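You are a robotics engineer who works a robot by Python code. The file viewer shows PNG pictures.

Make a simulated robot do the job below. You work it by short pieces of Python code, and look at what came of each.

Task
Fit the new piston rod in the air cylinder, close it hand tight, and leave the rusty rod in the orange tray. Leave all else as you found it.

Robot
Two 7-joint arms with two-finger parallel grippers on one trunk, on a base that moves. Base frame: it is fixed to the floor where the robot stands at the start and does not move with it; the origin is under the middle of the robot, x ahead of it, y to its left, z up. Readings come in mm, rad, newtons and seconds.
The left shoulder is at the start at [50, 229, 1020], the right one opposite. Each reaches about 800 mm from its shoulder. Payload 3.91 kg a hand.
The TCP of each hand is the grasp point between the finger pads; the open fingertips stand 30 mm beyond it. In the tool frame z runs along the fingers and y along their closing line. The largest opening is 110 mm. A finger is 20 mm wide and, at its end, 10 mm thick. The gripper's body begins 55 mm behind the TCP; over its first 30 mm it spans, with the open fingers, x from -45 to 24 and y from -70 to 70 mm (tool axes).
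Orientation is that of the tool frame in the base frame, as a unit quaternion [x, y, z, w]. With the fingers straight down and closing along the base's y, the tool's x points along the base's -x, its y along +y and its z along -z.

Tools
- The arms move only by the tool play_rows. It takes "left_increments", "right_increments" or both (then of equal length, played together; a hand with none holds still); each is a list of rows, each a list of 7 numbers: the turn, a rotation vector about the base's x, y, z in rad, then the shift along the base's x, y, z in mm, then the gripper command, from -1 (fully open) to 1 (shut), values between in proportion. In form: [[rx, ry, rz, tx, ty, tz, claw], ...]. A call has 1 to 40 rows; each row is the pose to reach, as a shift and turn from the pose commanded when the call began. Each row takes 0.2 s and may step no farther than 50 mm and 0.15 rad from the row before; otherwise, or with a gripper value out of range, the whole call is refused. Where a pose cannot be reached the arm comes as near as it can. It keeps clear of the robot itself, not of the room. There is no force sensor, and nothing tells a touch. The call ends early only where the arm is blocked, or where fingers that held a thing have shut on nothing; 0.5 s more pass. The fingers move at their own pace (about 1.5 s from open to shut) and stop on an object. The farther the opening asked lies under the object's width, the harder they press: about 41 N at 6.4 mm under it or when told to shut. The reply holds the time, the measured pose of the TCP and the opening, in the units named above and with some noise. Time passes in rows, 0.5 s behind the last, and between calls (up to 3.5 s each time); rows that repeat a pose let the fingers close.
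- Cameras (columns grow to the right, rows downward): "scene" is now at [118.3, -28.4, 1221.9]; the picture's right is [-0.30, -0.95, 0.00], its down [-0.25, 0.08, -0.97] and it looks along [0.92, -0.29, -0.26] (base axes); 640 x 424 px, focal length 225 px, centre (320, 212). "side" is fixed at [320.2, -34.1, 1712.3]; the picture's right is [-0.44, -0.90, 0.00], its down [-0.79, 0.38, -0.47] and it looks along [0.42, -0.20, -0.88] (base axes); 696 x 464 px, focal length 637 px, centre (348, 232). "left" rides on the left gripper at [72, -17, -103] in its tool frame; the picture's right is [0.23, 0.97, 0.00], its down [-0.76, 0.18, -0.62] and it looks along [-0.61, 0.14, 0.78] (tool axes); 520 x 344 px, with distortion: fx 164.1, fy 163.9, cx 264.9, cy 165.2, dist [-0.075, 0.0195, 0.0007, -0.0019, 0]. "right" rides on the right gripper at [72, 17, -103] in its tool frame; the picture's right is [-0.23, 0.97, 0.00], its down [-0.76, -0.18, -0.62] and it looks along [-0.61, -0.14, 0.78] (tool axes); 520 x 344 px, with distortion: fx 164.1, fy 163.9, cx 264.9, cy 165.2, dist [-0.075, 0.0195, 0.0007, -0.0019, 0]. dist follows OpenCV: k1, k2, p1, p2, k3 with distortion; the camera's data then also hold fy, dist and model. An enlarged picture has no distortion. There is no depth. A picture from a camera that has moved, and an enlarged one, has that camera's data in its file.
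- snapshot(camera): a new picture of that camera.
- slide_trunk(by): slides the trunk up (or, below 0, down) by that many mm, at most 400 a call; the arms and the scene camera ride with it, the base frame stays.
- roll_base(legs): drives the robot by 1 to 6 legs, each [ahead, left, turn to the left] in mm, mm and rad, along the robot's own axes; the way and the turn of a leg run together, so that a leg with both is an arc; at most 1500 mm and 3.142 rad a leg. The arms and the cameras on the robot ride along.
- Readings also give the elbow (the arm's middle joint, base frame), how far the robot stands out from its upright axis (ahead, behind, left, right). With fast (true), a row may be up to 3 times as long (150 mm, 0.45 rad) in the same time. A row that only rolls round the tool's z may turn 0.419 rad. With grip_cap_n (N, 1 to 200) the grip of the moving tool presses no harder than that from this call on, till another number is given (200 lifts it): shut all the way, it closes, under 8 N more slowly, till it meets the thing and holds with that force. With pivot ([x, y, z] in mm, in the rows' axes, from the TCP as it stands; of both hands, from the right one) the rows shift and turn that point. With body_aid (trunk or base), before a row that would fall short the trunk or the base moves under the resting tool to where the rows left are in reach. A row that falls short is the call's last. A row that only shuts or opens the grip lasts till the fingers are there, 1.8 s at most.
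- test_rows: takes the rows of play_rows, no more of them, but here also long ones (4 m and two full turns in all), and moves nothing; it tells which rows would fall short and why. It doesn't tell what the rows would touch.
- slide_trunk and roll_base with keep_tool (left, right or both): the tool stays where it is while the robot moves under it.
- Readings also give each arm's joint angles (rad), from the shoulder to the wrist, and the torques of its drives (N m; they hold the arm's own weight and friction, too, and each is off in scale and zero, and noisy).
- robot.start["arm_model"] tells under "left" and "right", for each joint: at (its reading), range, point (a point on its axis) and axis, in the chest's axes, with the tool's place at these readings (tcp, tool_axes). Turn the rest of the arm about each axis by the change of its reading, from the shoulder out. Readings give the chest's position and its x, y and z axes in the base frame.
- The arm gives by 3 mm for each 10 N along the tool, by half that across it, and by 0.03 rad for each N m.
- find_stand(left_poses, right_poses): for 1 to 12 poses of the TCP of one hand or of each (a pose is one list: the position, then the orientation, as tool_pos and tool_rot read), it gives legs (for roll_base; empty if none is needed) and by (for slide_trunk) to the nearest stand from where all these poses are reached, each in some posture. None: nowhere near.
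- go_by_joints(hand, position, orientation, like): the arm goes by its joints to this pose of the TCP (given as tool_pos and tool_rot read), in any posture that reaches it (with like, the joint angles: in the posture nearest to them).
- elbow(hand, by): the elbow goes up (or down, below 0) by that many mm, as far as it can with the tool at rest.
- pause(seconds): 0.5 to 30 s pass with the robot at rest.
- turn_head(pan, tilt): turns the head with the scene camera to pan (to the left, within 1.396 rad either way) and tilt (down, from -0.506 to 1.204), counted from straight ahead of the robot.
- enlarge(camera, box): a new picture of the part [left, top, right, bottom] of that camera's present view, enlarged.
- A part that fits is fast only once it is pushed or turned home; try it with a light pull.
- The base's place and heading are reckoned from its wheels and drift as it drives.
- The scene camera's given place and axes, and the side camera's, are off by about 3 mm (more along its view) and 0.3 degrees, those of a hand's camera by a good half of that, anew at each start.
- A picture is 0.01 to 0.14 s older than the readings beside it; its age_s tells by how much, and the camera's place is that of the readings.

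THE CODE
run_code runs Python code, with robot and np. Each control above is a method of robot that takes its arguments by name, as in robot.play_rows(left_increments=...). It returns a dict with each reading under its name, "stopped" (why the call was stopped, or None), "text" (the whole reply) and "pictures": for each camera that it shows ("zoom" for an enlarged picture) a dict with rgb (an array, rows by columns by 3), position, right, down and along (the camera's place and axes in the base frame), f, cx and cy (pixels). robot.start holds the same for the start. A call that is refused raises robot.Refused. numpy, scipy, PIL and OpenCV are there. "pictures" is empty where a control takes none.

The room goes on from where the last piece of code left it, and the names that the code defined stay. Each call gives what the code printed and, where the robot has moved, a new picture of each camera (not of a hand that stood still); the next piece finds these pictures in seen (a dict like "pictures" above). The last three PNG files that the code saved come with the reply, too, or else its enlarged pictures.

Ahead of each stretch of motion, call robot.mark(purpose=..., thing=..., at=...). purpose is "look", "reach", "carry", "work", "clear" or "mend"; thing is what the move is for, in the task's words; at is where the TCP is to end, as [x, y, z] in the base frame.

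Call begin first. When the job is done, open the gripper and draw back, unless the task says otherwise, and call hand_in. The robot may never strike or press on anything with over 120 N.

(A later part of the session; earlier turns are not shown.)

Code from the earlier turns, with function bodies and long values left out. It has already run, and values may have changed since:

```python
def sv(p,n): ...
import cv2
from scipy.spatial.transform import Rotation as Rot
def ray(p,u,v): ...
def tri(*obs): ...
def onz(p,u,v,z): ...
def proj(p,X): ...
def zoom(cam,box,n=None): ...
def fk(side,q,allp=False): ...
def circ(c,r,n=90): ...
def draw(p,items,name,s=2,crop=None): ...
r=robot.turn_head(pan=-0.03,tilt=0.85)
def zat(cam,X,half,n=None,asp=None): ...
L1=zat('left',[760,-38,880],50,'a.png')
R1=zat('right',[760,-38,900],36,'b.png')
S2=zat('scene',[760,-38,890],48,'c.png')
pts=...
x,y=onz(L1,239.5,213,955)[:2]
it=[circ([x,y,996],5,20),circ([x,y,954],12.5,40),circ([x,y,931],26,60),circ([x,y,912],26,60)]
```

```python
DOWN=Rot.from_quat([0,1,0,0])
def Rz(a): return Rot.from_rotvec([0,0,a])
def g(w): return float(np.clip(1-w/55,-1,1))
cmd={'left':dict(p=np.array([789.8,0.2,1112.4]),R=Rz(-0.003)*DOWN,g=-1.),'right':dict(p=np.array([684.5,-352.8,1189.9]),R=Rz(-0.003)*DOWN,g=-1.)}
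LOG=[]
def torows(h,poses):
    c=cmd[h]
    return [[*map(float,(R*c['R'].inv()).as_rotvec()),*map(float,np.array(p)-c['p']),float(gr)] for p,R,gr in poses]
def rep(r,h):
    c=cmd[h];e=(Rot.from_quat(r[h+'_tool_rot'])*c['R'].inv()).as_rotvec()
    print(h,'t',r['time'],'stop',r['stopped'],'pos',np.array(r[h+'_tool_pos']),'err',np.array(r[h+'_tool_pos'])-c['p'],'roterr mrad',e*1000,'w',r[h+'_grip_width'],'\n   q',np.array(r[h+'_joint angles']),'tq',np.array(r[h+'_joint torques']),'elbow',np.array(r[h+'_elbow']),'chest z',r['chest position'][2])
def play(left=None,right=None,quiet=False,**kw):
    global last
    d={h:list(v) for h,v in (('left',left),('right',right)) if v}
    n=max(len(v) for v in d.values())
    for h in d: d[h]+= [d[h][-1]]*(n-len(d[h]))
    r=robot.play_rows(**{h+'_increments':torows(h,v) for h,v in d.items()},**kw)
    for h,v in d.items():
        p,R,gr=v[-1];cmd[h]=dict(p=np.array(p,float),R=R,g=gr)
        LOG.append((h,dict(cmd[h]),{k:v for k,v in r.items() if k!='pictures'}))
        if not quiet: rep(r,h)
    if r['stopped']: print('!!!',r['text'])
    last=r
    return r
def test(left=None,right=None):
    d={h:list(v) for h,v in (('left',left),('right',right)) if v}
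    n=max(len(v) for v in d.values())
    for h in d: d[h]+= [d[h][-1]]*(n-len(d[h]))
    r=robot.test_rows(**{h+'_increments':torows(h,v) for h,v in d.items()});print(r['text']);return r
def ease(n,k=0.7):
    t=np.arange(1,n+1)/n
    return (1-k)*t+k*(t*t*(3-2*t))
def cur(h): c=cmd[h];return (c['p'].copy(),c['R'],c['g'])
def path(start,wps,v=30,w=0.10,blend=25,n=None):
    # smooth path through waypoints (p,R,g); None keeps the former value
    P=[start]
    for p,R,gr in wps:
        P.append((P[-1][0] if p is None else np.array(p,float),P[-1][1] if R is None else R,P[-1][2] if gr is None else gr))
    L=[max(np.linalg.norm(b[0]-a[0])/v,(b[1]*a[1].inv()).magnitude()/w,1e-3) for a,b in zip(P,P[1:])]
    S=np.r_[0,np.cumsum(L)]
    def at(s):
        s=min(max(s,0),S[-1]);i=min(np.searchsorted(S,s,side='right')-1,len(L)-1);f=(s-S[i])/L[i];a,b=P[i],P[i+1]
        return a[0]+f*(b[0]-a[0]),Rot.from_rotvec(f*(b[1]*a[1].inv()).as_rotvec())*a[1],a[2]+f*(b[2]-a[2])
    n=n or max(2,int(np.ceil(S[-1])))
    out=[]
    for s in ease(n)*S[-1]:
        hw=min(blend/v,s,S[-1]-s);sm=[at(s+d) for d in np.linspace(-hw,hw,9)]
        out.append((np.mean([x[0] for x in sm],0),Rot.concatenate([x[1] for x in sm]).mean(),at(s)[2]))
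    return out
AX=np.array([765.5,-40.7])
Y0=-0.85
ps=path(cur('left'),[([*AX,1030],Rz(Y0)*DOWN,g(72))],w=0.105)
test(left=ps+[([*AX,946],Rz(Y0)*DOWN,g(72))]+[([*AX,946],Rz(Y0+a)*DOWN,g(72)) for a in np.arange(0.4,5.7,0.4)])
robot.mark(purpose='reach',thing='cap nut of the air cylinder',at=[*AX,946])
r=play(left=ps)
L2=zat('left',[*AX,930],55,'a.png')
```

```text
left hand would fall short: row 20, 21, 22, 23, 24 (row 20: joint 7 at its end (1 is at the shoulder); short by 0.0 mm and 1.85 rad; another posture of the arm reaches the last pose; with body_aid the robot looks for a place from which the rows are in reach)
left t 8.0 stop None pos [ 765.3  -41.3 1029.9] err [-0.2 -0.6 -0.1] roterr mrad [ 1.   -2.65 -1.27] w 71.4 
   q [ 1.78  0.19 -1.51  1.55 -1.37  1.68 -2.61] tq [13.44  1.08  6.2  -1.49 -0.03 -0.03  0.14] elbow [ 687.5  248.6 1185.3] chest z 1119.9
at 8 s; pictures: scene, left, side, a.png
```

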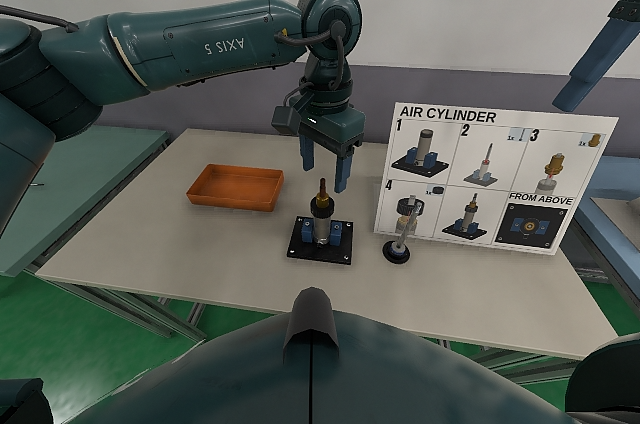

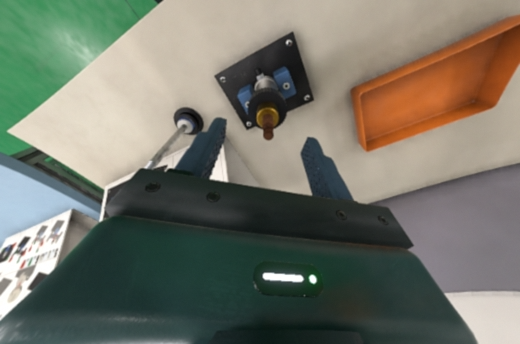

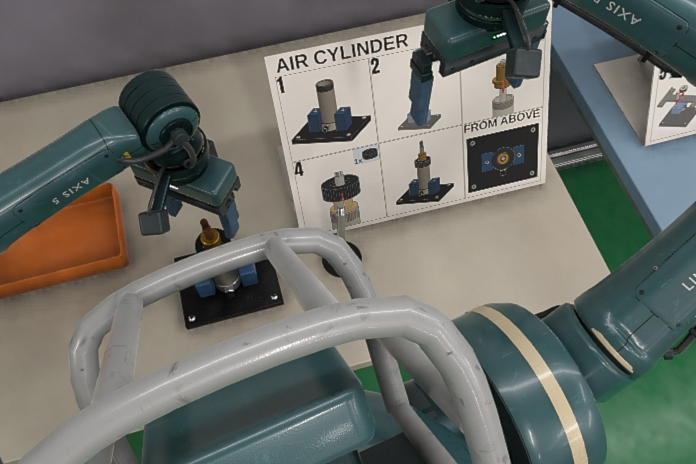

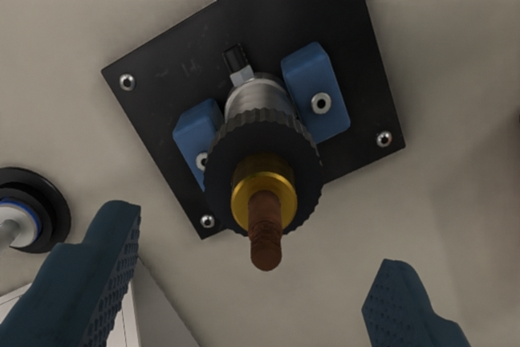

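```python
def torows(h,poses):
    c=cmd[h];rows=[];prev=np.zeros(3)
    for p,R,gr in poses:
        rv=(R*c['R'].inv()).as_rotvec();m=np.linalg.norm(rv)
        if m>1e-6:
            alt=rv*(m-2*np.pi)/m
            if np.linalg.norm(alt-prev)<np.linalg.norm(rv-prev): rv=alt
        prev=rv
        rows.append([*map(float,rv),*map(float,np.array(p)-c['p']),float(gr)])
    return rows
Y0=-1.1
test(left=[([*AX,946],Rz(Y0)*DOWN,g(72))]+[([*AX,946],Rz(Y0+a)*DOWN,g(72)) for a in np.arange(0.4,5.7,0.4)])
print('FL',tri((L1,188,34.5),(L2,127.5,82)),'BR',tri((L1,152.5,209.5),(L2,208,221)),'BL',tri((L1,322.5,285),(L2,383.5,139)),'blkL',tri((L1,311,210.5),(L2,321,103)))
print('top',tri((L1,227.5,236),(L2,266,256)),tri((S2,326.5,39),(L2,266,256)),'bush',tri((L1,239.5,213),(L2,264.5,204)),tri((S2,324.5,111),(L2,264.5,204)))
L2b=zat('left',[*AX,958],29)
x,y=AX
it=[circ([x,y,995],5,20),circ([x,y,953],12.5,40),circ([x,y,930],25,60),circ([x,y,912],25,60)]
draw(L2b,it,'a.png')
S3=zat('scene',[*AX,1010],60);draw(S3,it+[np.array([[x,y,1030],[x,y,1000],[x,y,1085]])],'b.png')
```

```text
every row is in reach
FL (array([707.68, -95.86, 805.52]), [1.2, 1.2]) BR (array([ 803.47, -111.73,  809.72]), [1.5, 1.5]) BL (array([821.78,  13.23, 821.12]), [0.8, 0.8]) blkL (array([770.34,  -6.57, 867.04]), [1.1, 1.1])
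top (array([766.56, -40.21, 994.5 ]), [0.9, 0.9]) (array([767.28, -39.98, 994.79]), [0.6, 0.6]) bush (array([764.95, -39.59, 957.15]), [1.5, 1.5]) (array([767.76, -39.79, 952.13]), [0.2, 0.2])
at 8 s; pictures: scene, side, a.png, b.png
```

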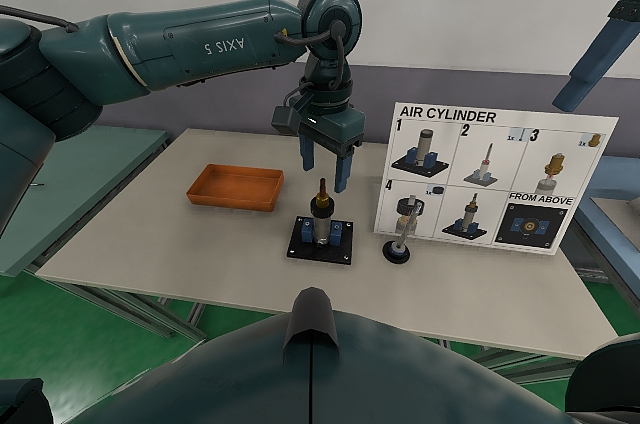

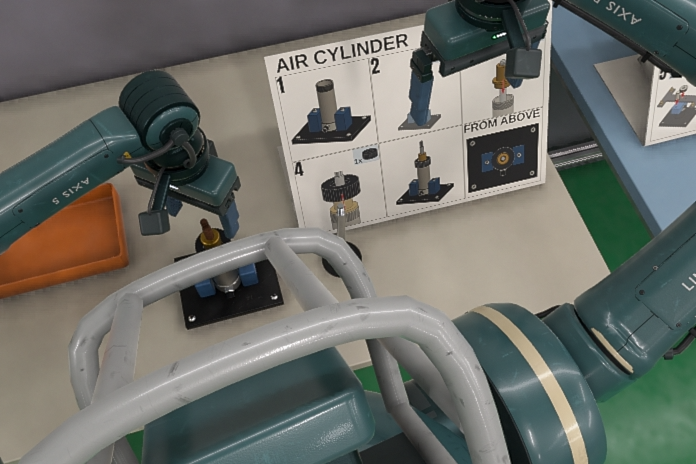

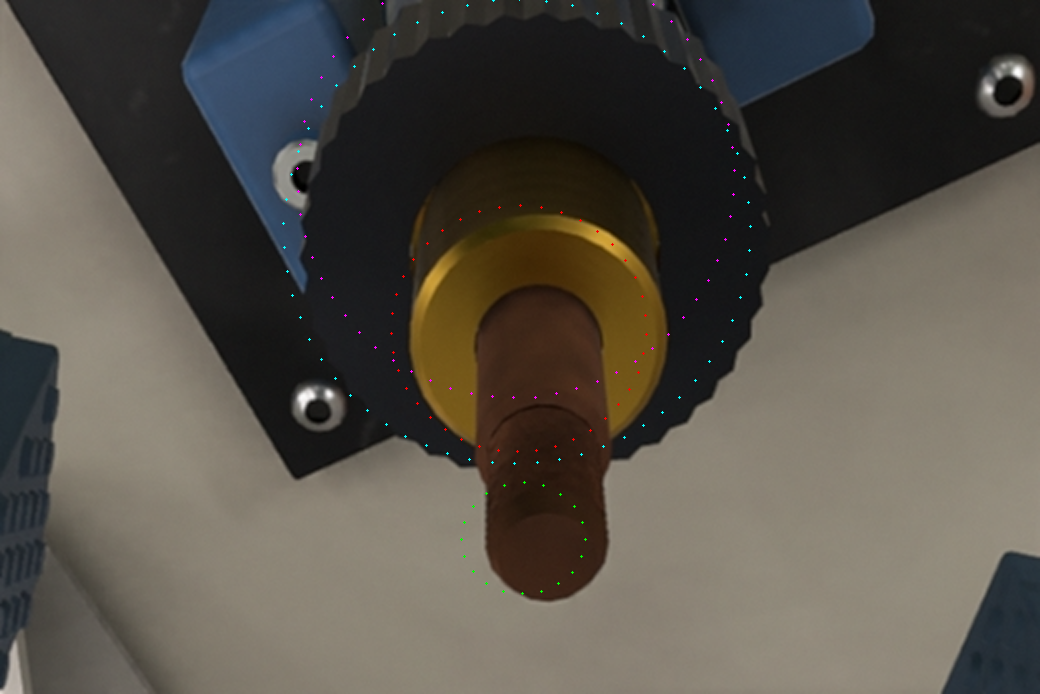

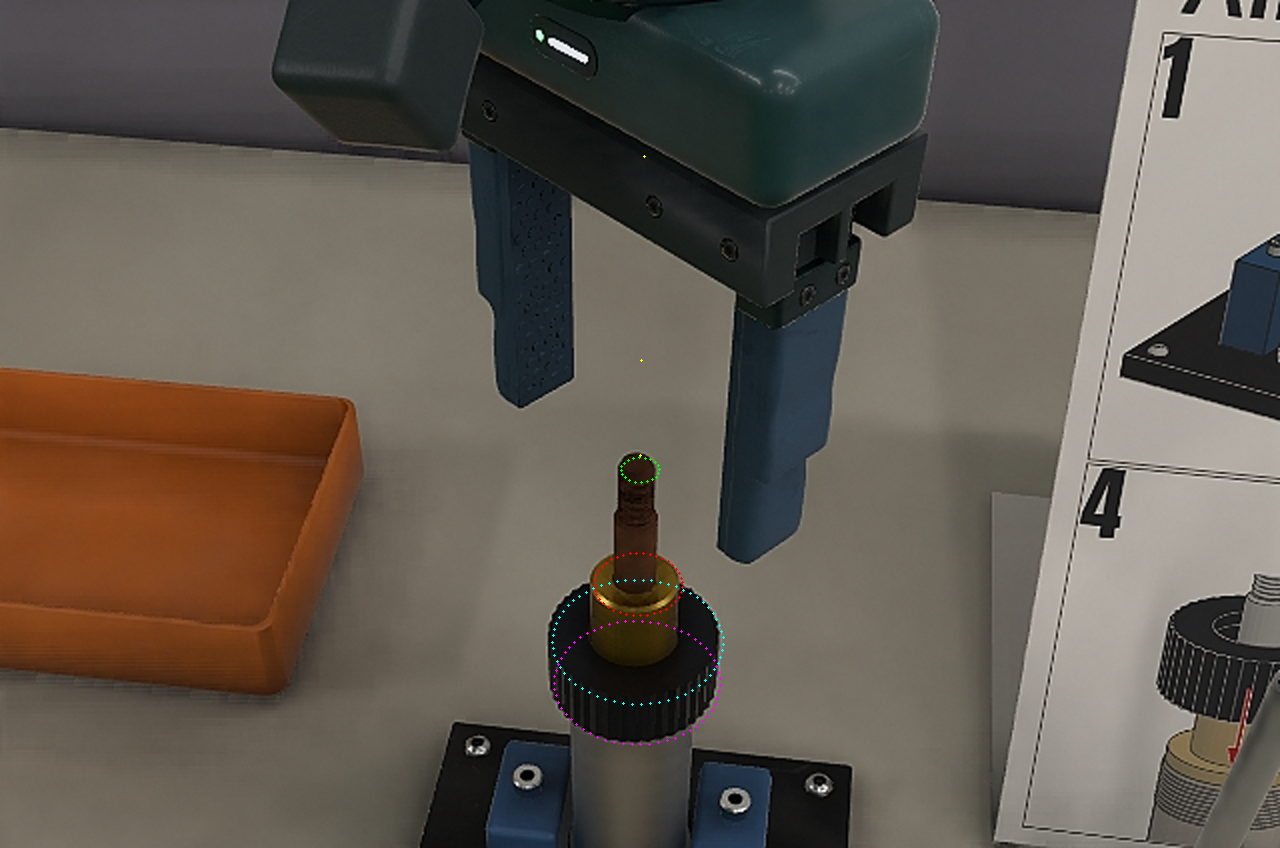

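```python
def line(a,b,n=20): return np.linspace(np.array(a,float),np.array(b,float),n)
def tw(h,X,r=None):
    r=r or last
    return Rot.from_quat(r[h+'_tool_rot']).apply(X)+np.array(r[h+'_tool_pos'])
def camtool(p,h,r=None):
    r=r or last;R=Rot.from_quat(r[h+'_tool_rot']).inv();q=dict(p)
    q['position']=R.apply(p['position']-np.array(r[h+'_tool_pos']))
    for k in ('right','down','along'): q[k]=R.apply(p[k])
    return q
F=zoom('left',[170,80,360,206])
ct=camtool(F,'left');print(ct['position'],ct['right']*100,ct['down']*100,ct['along']*100)
ct0=camtool(robot.start['pictures']['left'],'left',robot.start);print(ct0['position'],ct0['right']*100,ct0['down']*100,ct0['along']*100)
ct0=camtool(robot.start['pictures']['right'],'right',robot.start);print(ct0['position'],ct0['right']*100,ct0['down']*100,ct0['along']*100)
w=71.4/2
its=[np.vstack([line([10,s*w,-50],[10,s*w,30],41),line([-10,s*w,-50],[-10,s*w,30],41),line([-10,s*w,30],[10,s*w,30],11),line([10,s*w,30],[10,s*(w+10),30],6)]) for s in (-1,1)]+[line([0,0,0],[0,0,120],25)]
draw(ct,its,'a.png',s=3)
```

```text
[  71.7   -17.79 -103.12] [22.82 97.37 -0.08] [-76.25  17.82 -62.21] [-60.54  14.26  78.3 ]
[  72.59  -18.31 -103.41] [22.79 97.37 -0.17] [-76.24  17.73 -62.23] [-60.56  14.32  78.27]
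[  72.93   15.05 -105.3 ] [-22.43  97.46  -0.22] [-76.13 -17.66 -62.39] [-60.85 -13.83  78.15]
at 8 s; pictures: a.png
```

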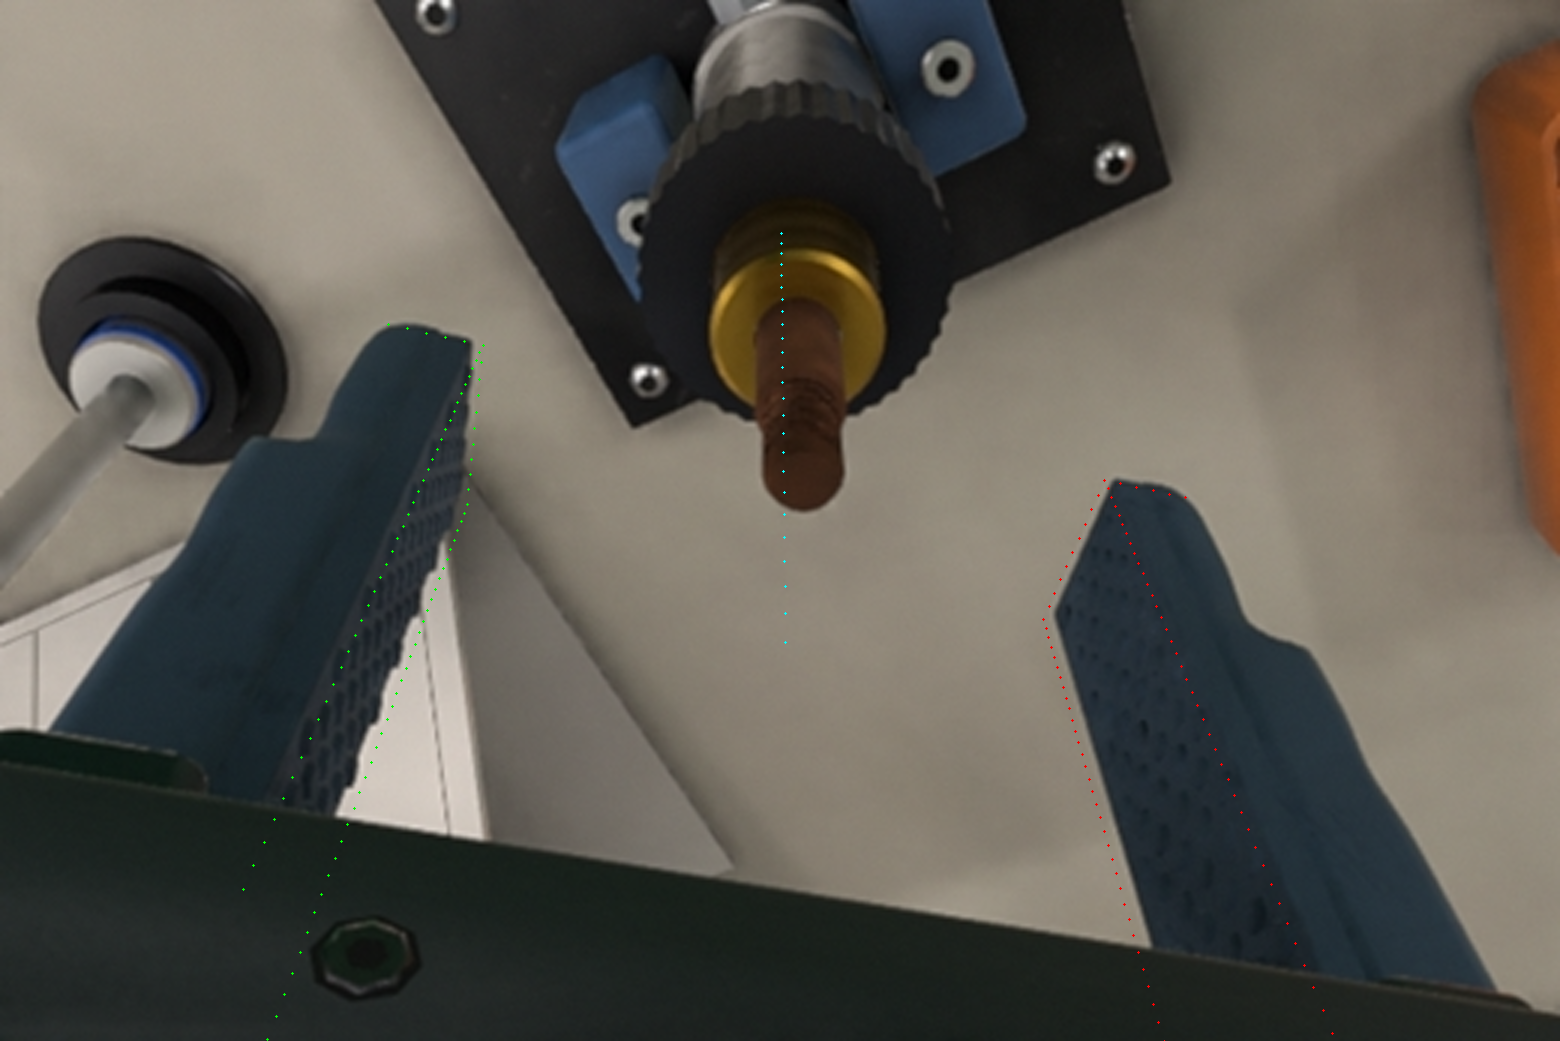

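```python
AX=np.array([767.0,-39.9])
r=play(left=path(cur('left'),[([*AX,945],Rz(Y0)*DOWN,g(66))],v=15))
F=zoom('left',[170,80,360,206]);L3=F
ct=camtool(F,'left');print(ct['position'])
its=[line([0,0,-50],[0,0,30],17),circ([0,0,15],25,60),circ([0,0,-8],12.5,40)]
draw(ct,its,'a.png',s=3)
S3=zat('scene',[*AX,950],40,'b.png');R3=zat('right',[*AX,950],30,'c.png')
```

```text
left t 9.7 stop None pos [767.1 -42.  944.4] err [ 0.1 -2.1 -0.6] roterr mrad [ 1.71 -1.05 -5.54] w 65.7 
   q [ 1.64  0.21 -1.6   1.6  -1.51  1.55 -2.85] tq [13.42  1.    6.2  -0.5  -0.11 -0.12  0.13] elbow [ 695.8  250.8 1139.6] chest z 1119.9
[  72.59  -18.26 -105.56]
at 10 s; pictures: scene, left, side, a.png, b.png, c.png
```

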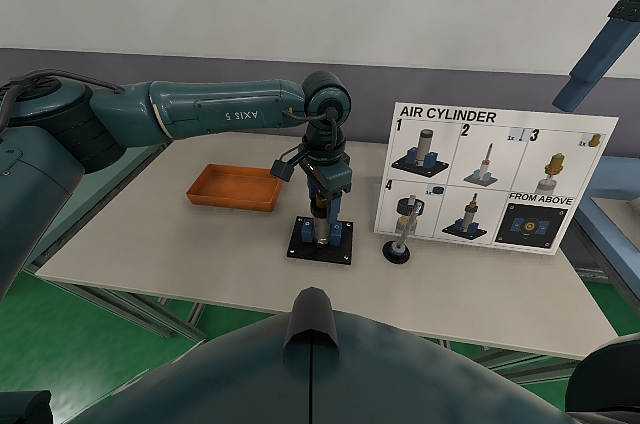

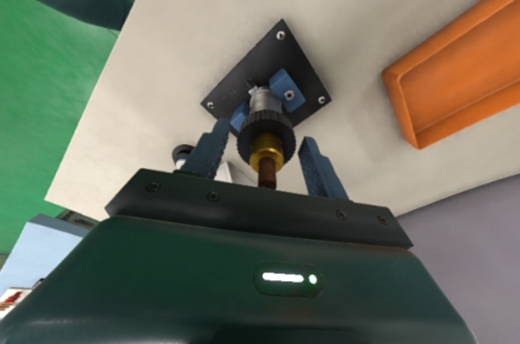

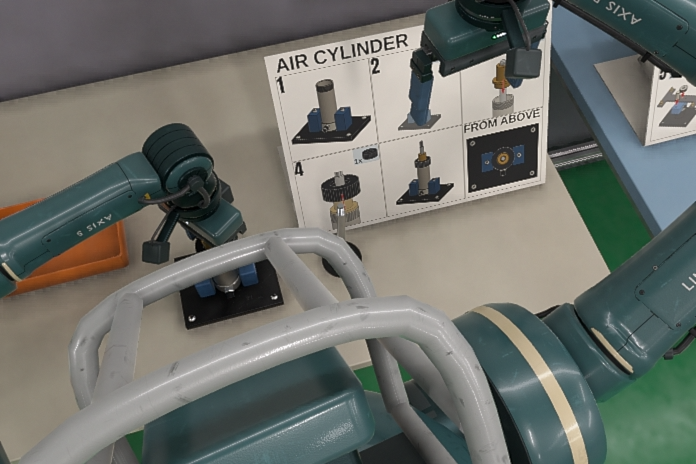

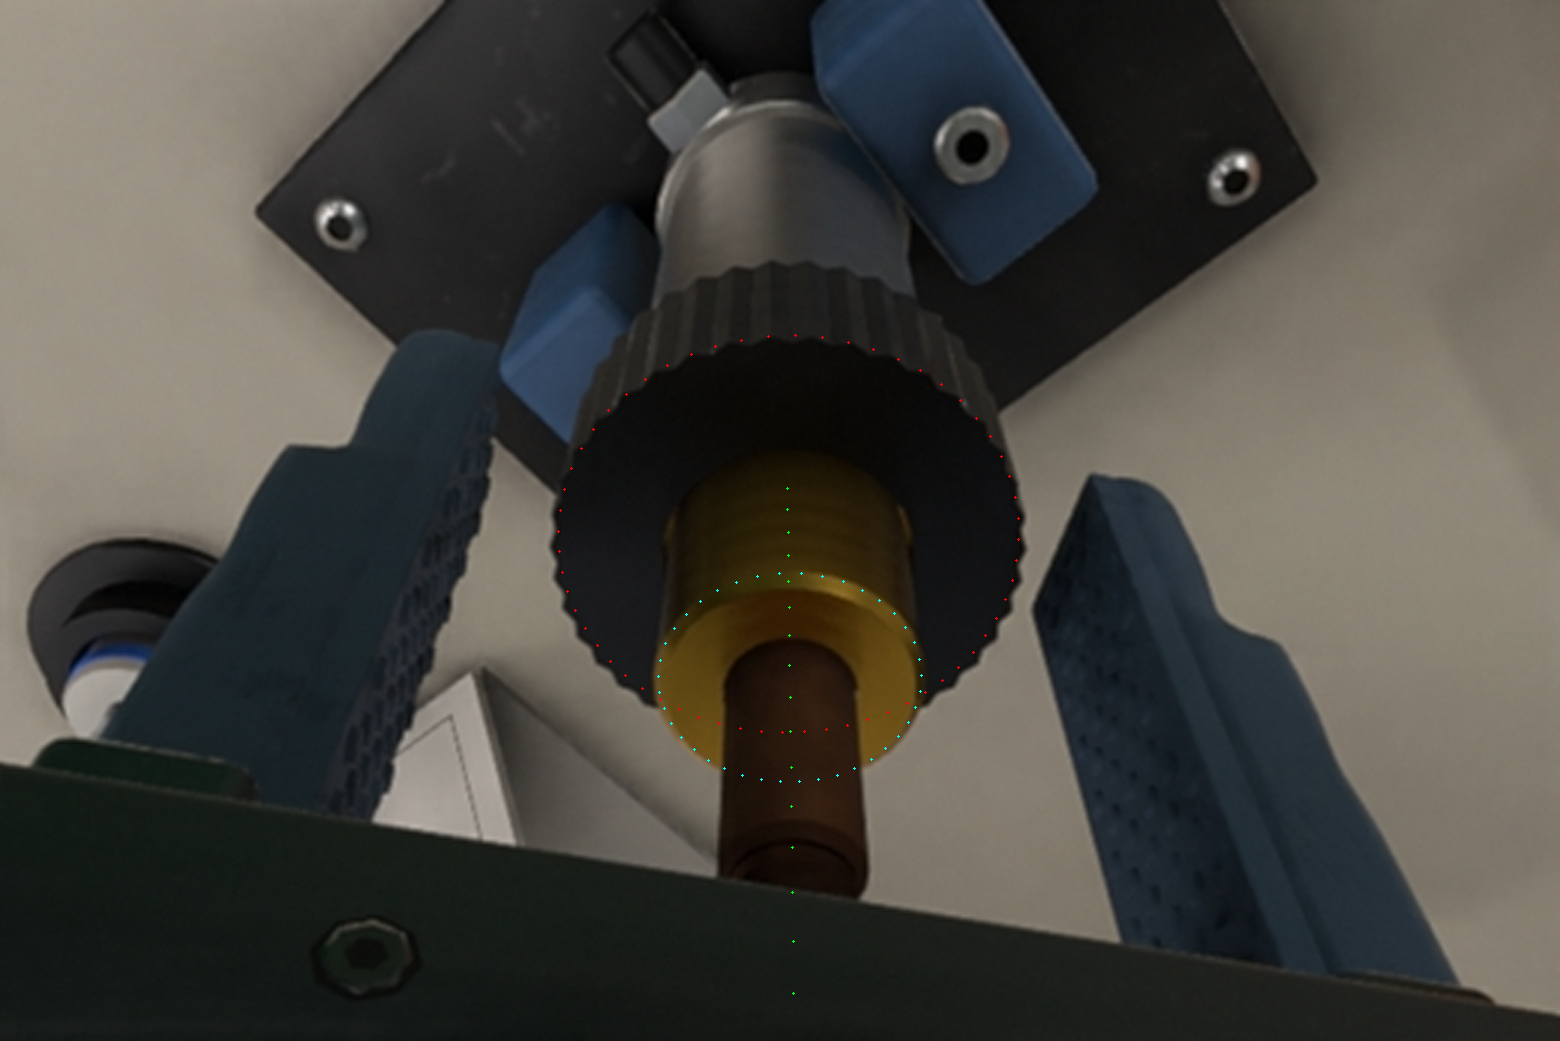

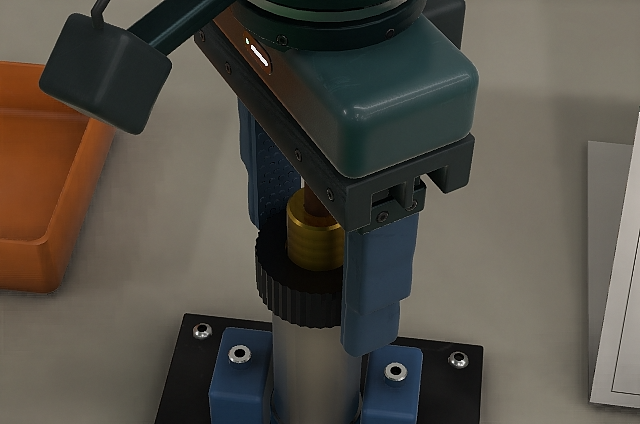

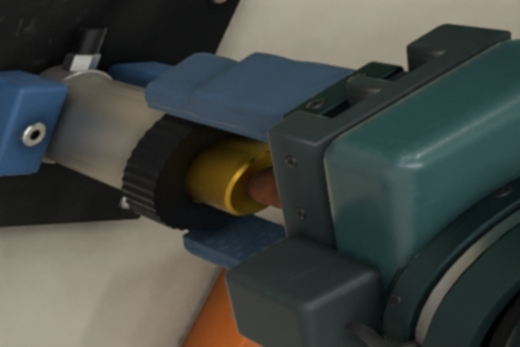

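```python
CT={'left':dict(position=np.array([72.2,-17.8,-103.5]),right=np.array([.2280,.9737,-.001]),down=np.array([-.7625,.1780,-.6221]),along=np.array([-.6055,.1428,.7829])),
    'right':dict(position=np.array([72.2,16.8,-103.5]),right=np.array([-.2250,.9744,-.001]),down=np.array([-.7615,-.1768,-.6236]),along=np.array([-.6080,-.1390,.7817]))}
def ctool(p,h): return {**p,**CT[h]}
def roll(h,ang,dz=0,step=0.3,gr=None,k=0.5):
    p,R,g0=cur(h);n=max(2,int(np.ceil(abs(ang)/step)))
    return [(p+[0,0,dz*f],Rz(ang*f)*R,g0 if gr is None else gr) for f in ease(n,k)]
def grip(h,gr): p,R,_=cur(h);return [(p,R,gr)]
def handview(h,its,name,box=[170,80,360,206],s=2):
    F=zoom(h,box);draw(ctool(F,h),its,name,s=s);return F
robot.mark(purpose='work',thing='cap nut of the air cylinder',at=[*AX,947])
r=play(left=grip('left',1))
G0=zoom('left',[170,80,360,206],'b.png')
r=play(left=roll('left',0.6,0.2,step=0.15))
NUTV=[line([0,0,-50],[0,0,30],17),circ([0,0,15],25,60),circ([0,0,-8],12.5,40)]
G1=zoom('left',[170,80,360,206],'c.png')
S4=zat('scene',[760,-38,890],48,'a.png')
```

```text
left t 10.7 stop None pos [767.5 -40.5 945.9] err [ 0.5 -0.6  0.9] roterr mrad [ 1.71 -1.05 -5.54] w 48.6 
   q [ 1.64  0.21 -1.6   1.6  -1.51  1.55 -2.85] tq [13.96 -0.17  6.9  -0.16  0.48  0.23  0.09] elbow [ 696.   250.4 1138.8] chest z 1119.8
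left t 11.9 stop None pos [767.5 -40.5 946.1] err [ 0.5 -0.6  0.9] roterr mrad [ 1.44 -2.43 -3.05] w 48.6 
   q [ 1.65  0.21 -1.62  1.6  -1.49  1.54 -2.25] tq [13.31 -0.13  5.92  0.29  0.55 -0.01  0.13] elbow [ 694.1  248.9 1142. ] chest z 1120.5
at 12 s; pictures: scene, left, side, b.png, c.png, a.png
```

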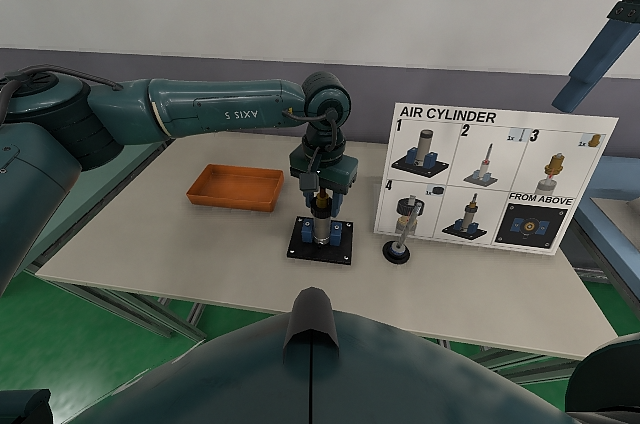

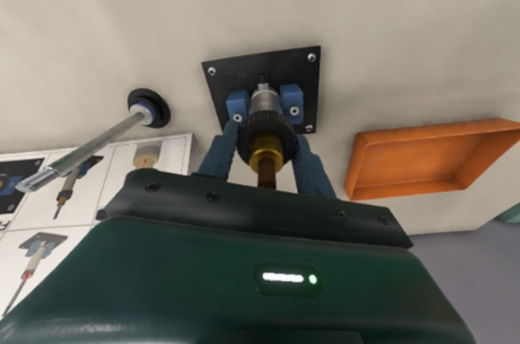

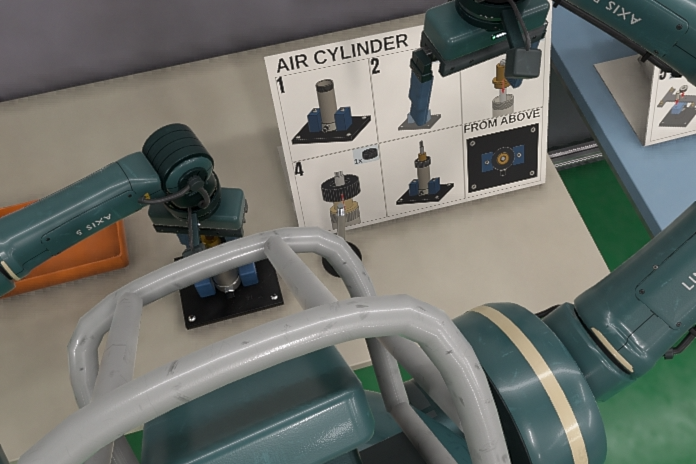

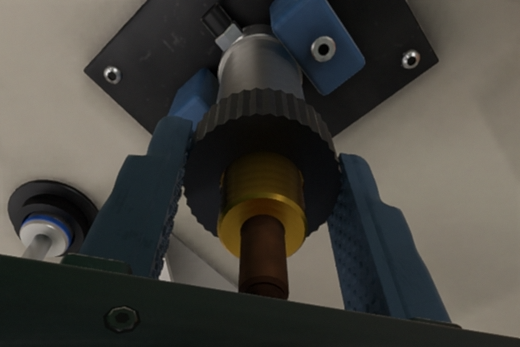

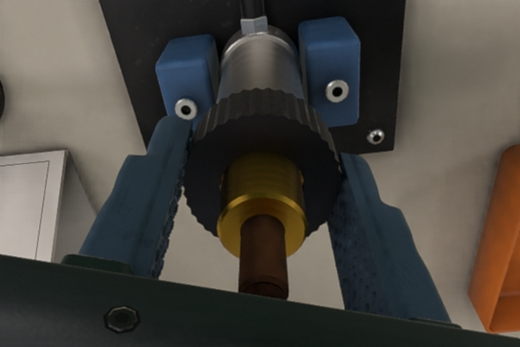

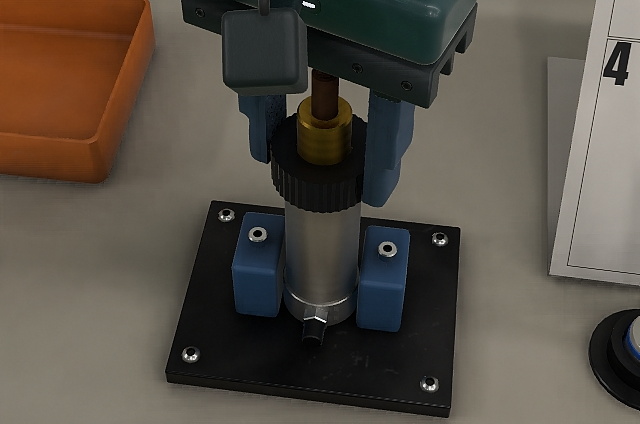

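```python
SB=[270,168,376,238]
Sa=zoom('scene',SB,'a.png')
r=play(left=roll('left',5.1,2.6,step=0.32))
G2=zoom('left',[170,80,360,206],'c.png')
Sb=zoom('scene',SB,'b.png')
```

```text
left t 15.4 stop None pos [767.8 -42.3 946.6] err [ 0.8 -2.4 -1.2] roterr mrad [-2.98 -2.67 -0.8 ] w 48.6 
   q [ 1.85  0.18 -1.85  1.6  -1.3   1.34  2.82] tq [14.91  0.91  7.   -0.79  0.53  0.02  0.15] elbow [ 687.8  242.1 1198.2] chest z 1119.6
at 15 s; pictures: scene, left, side, a.png, c.png, b.png
```

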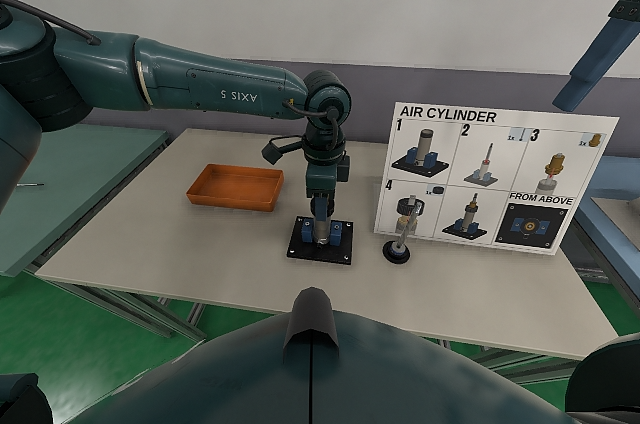

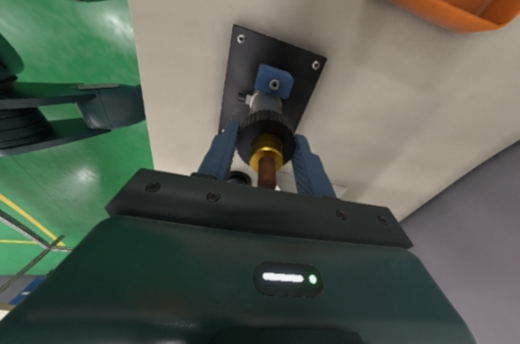

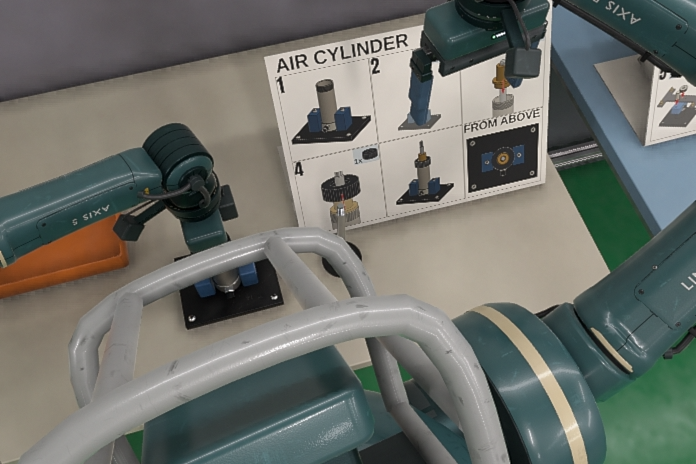

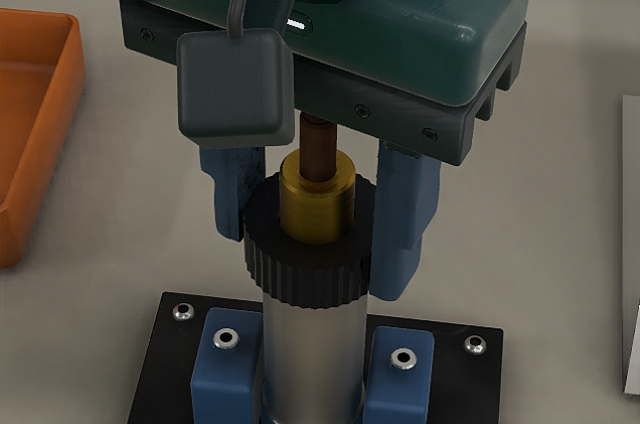

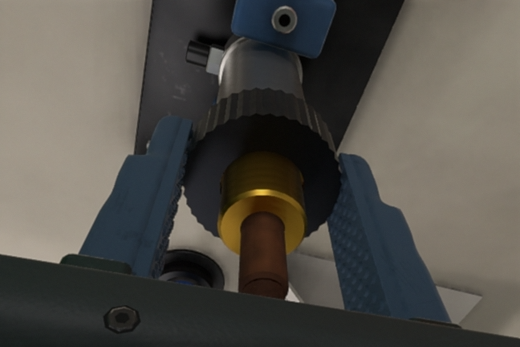

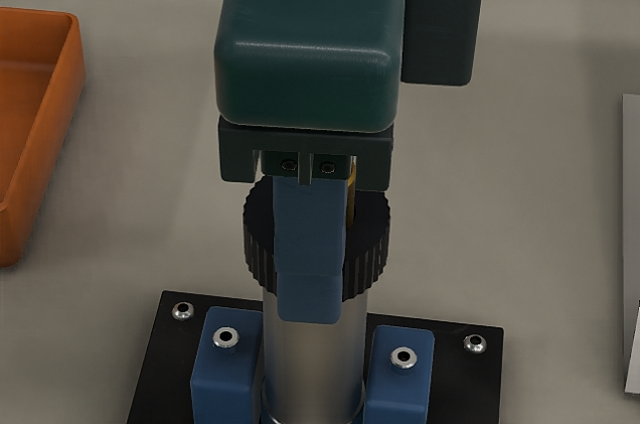

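```python
def bushz(F):
    # tool z of the bush's top, from the row where brass meets the rod on the centre line
    c=ctool(F,'left');zs=np.arange(-14,16,0.1);d=CT['left']['position'][:2];d=d/np.linalg.norm(d)*6.0
    uv=proj(c,[[d[0],d[1],z] for z in zs]).astype(np.float32)
    im=F['rgb'].astype(np.float32);v=np.mean([cv2.remap(im,uv[:,:1]+k,uv[:,1:],cv2.INTER_LINEAR)[:,0] for k in (-2,-1,0,1,2)],0)
    y=(v[:,1]-v[:,2]);y=np.convolve(y,np.ones(7)/7,'same');dy=np.gradient(y)[8:-8]
    return round(float(zs[8:-8][np.argmax(dy)]),2)
print([bushz(F) for F in (L3,G0,G1,G2)])
def shift(h,d,n=2,gr=None,k=0.5):
    p,R,g0=cur(h);return [(p+np.array(d,float)*f,R,g0 if gr is None else gr) for f in ease(n,k)]
r=play(left=shift('left',[0,0,2.5]))
G3=zoom('left',[170,80,360,206],'c.png');print(bushz(G3))
```

```text
[-7.3, -8.2, -8.1, 1.1]
left t 16.0 stop None pos [767.8 -42.3 946.6] err [ 0.8 -2.4 -3.7] roterr mrad [-0.   -0.    4.84] w 48.6 
   q [ 1.85  0.18 -1.85  1.61 -1.3   1.34  2.82] tq [16.44  1.68  8.54 -1.18  0.69  0.32  0.14] elbow [ 687.8  242.1 1198.2] chest z 1119.5
1.1
at 16 s; pictures: scene, side, c.png
```

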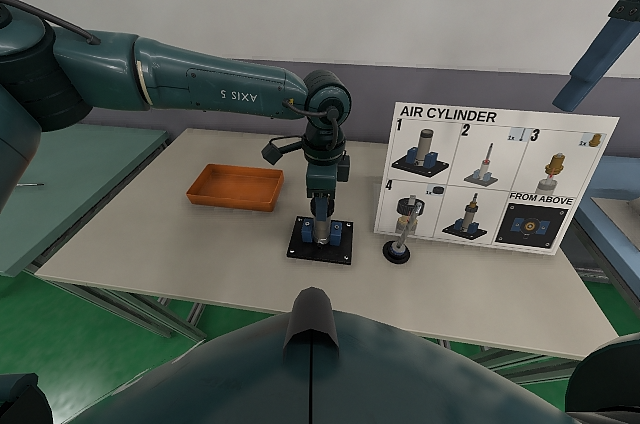

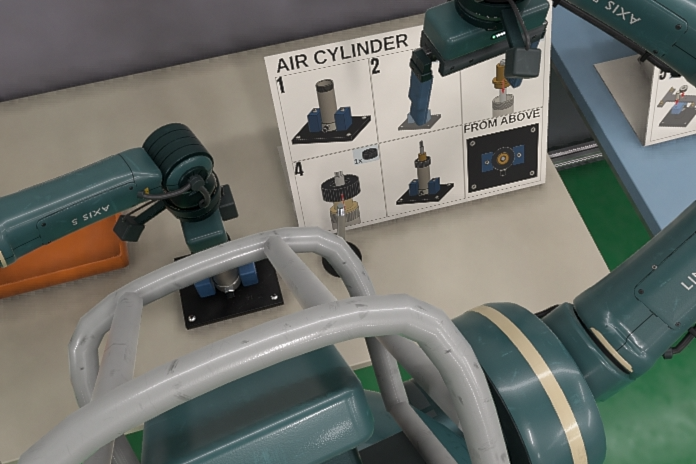

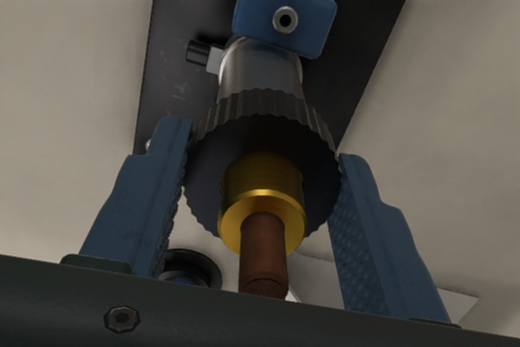

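```python
def bushz(F,lo=-12,hi=-1):
    c=ctool(F,'left');zs=np.arange(lo,hi,0.1);d=CT['left']['position'][:2];d=d/np.linalg.norm(d)*6.0
    uv=proj(c,[[d[0],d[1],z] for z in zs]).astype(np.float32)
    im=F['rgb'].astype(np.float32);v=np.mean([cv2.remap(im,uv[:,:1]+k,uv[:,1:],cv2.INTER_LINEAR)[:,0] for k in (-2,-1,0,1,2)],0)
    y=(v[:,1]-v[:,2]);y=np.convolve(y,np.ones(7)/7,'same');dy=np.gradient(y)[8:-8]
    return round(float(zs[8:-8][np.argmax(dy)]),2)
print(bushz(G2),bushz(G3))
def chain(h,*fs):
    # string several primitives into one list of poses
    keep=cmd[h];out=[]
    for f in fs:
        out+=f();p,R,gr=out[-1];cmd[h]=dict(p=np.array(p,float),R=R,g=gr)
    cmd[h]=keep;return out
HB=[170,80,360,206]
r=play(left=chain('left',lambda:shift('left',[0,0,-3.9],n=1),lambda:grip('left',g(62)),lambda:roll('left',-5.7,step=0.34),lambda:grip('left',1)))
print(bushz(zoom('left',HB)))
r=play(left=chain('left',lambda:roll('left',3.0,3.7,step=0.32)))
print(bushz(zoom('left',HB,'a.png')))
```

```text
-6.6 -6.7
left t 21.4 stop None pos [767.5 -41.8 947. ] err [ 0.5 -1.9  0.6] roterr mrad [ 2.36 -3.79 -0.04] w 48.7 
   q [ 1.64  0.21 -1.6   1.61 -1.5   1.55 -2.84] tq [13.33 -0.37  6.25 -0.2   0.5   0.17  0.05] elbow [ 695.   251.6 1142.2] chest z 1119.6
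-7.3
left t 23.8 stop None pos [767.3 -41.2 947.6] err [ 0.3 -1.3 -2.5] roterr mrad [-1.63  1.16  1.79] w 48.7 
   q [ 1.73  0.2  -1.7   1.6  -1.42  1.47  0.15] tq [16.61  1.42  8.17 -1.03  0.42  0.56  0.16] elbow [ 695.2  251.9 1164.5] chest z 1119.0
-6.2
at 24 s; pictures: scene, left, side, a.png
```

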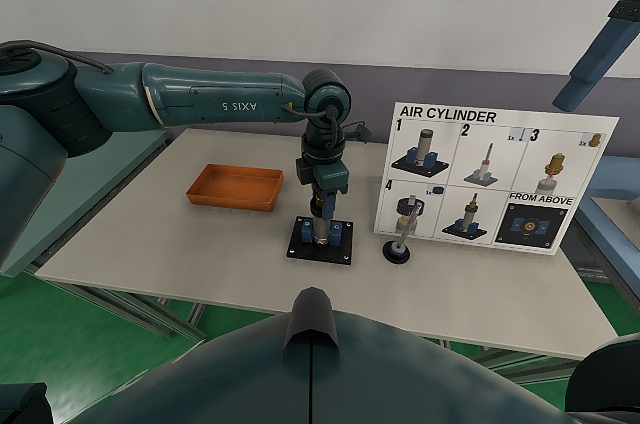

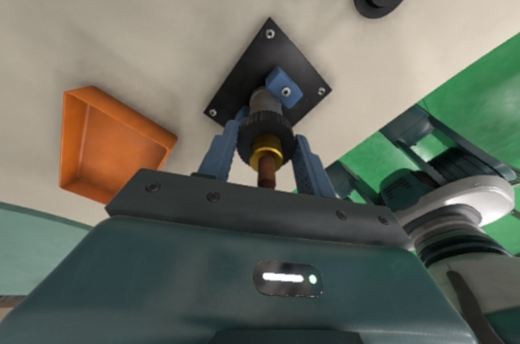

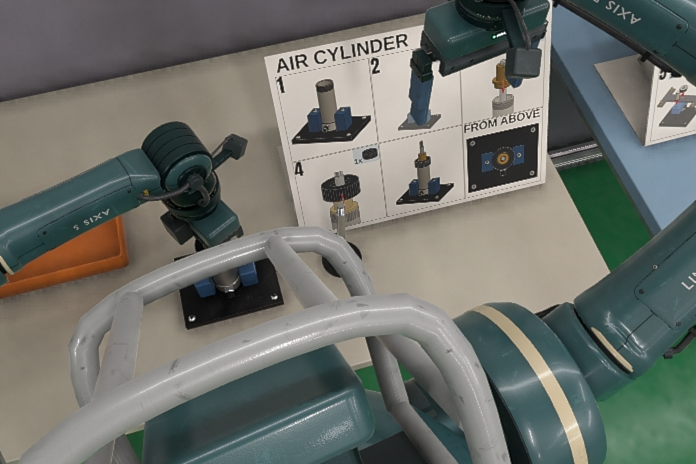

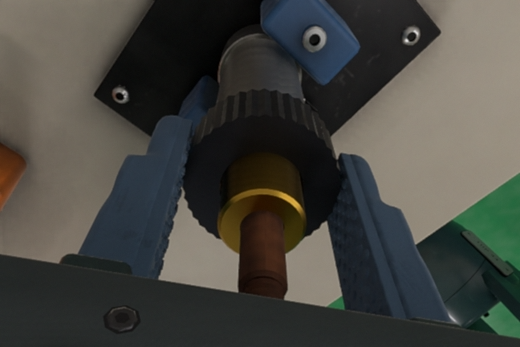

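```python
r=play(left=roll('left',2.7,0.7,step=0.32))
print(bushz(zoom('left',HB,'a.png')))
```

```text
left t 26.0 stop None pos [768.1 -40.9 948.6] err [ 1.1 -1.  -2.2] roterr mrad [-0.16 -2.82  2.02] w 48.7 
   q [ 1.85  0.18 -1.85  1.61 -1.3   1.35  2.82] tq [16.31  0.25  8.92 -1.68  0.62 -0.41  0.13] elbow [ 686.1  240.7 1199.2] chest z 1119.8
-5.4
at 26 s; pictures: scene, left, side, a.png
```

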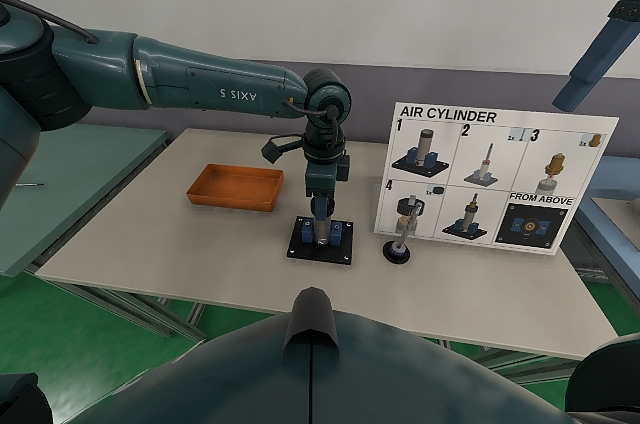

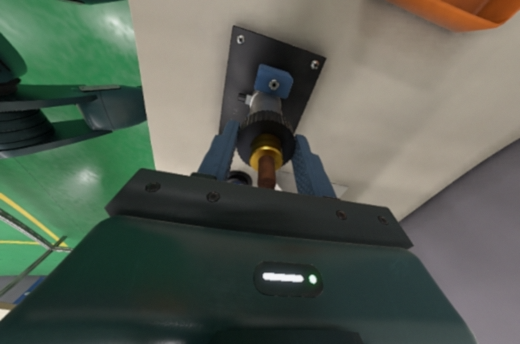

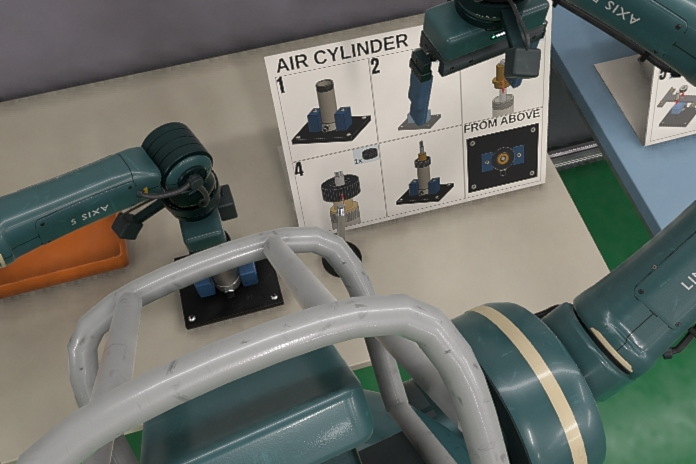

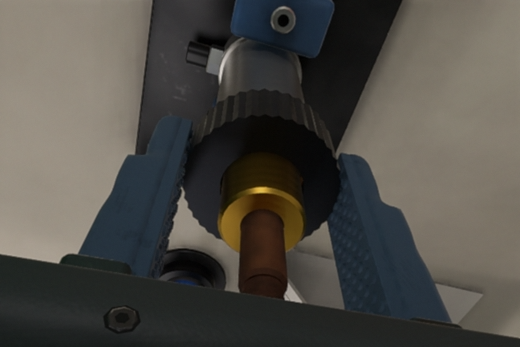

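```python
r=play(left=chain('left',lambda:shift('left',[0,0,-3.3],n=1),lambda:grip('left',g(62)),lambda:roll('left',-5.7,-0.5,step=0.34),lambda:grip('left',1)))
print(cmd['left']['p'],bushz(zoom('left',HB)))
r=play(left=chain('left',lambda:roll('left',1.8,3.5,step=0.3)))
print(bushz(zoom('left',HB,'a.png')))
```

```text
left t 31.3 stop None pos [768.  -41.5 947.2] err [ 1.  -1.6  0.2] roterr mrad [ 1.32 -5.5  -2.79] w 48.2 
   q [ 1.64  0.21 -1.59  1.6  -1.51  1.56 -2.85] tq [13.56  0.54  6.4  -0.65  0.02 -0.06  0.07] elbow [ 695.   249.9 1143.1] chest z 1120.1
[767.  -39.9 947. ] -6.4
left t 32.9 stop None pos [768.  -41.8 947.7] err [ 1.  -1.9 -2.8] roterr mrad [ 3.07  3.25 -2.12] w 48.2 
   q [ 1.69  0.2  -1.65  1.6  -1.46  1.51 -1.05] tq [17.03  0.96  8.8  -1.48 -0.06  0.02  0.11] elbow [ 695.4  251.1 1153. ] chest z 1120.2
-5.7
at 33 s; pictures: scene, left, side, a.png
```

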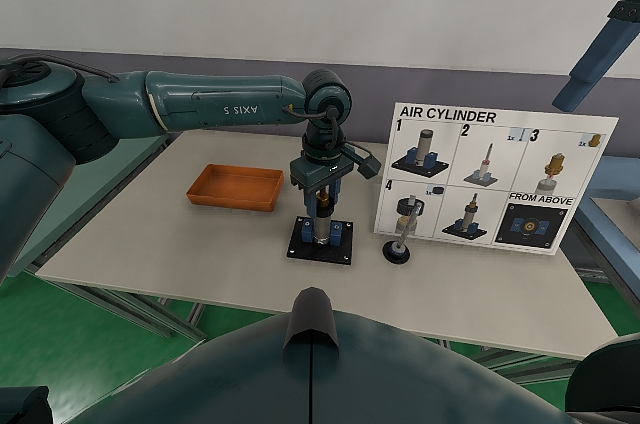

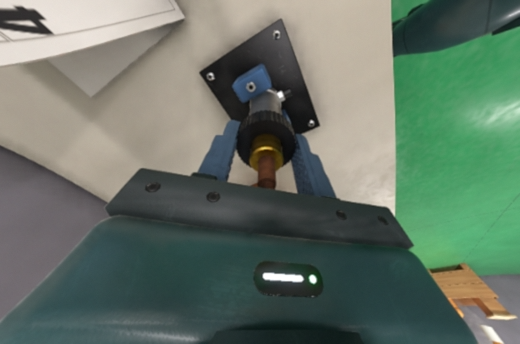

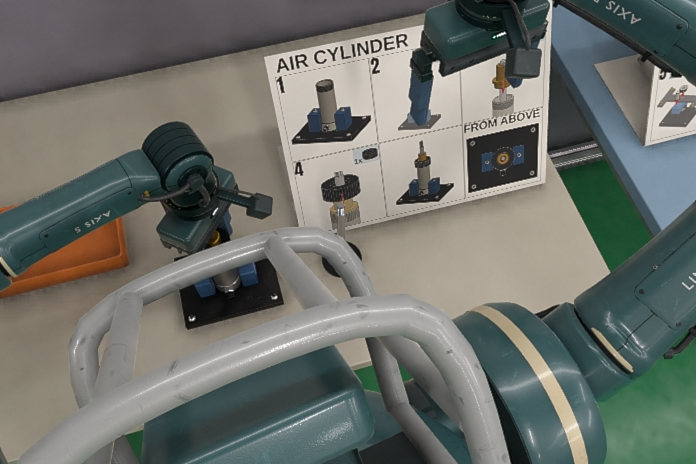

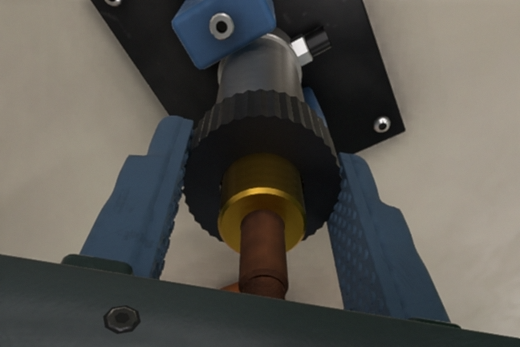

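```python
r=play(left=roll('left',3.9,0.9,step=0.32))
print(cmd['left']['p'],bushz(zoom('left',HB,'a.png'),-10,2))
```

```text
left t 35.9 stop None pos [767.8 -41.8 948.1] err [ 0.8 -1.9 -3.3] roterr mrad [-0.16 -2.82 -3.63] w 48.2 
   q [ 1.86  0.18 -1.85  1.61 -1.29  1.34  2.82] tq [16.58  0.89  8.69 -1.64  0.64  0.01  0.17] elbow [ 687.5  242.3 1200.6] chest z 1118.6
[767.  -39.9 951.4] -4.7
at 36 s; pictures: scene, left, side, a.png
```

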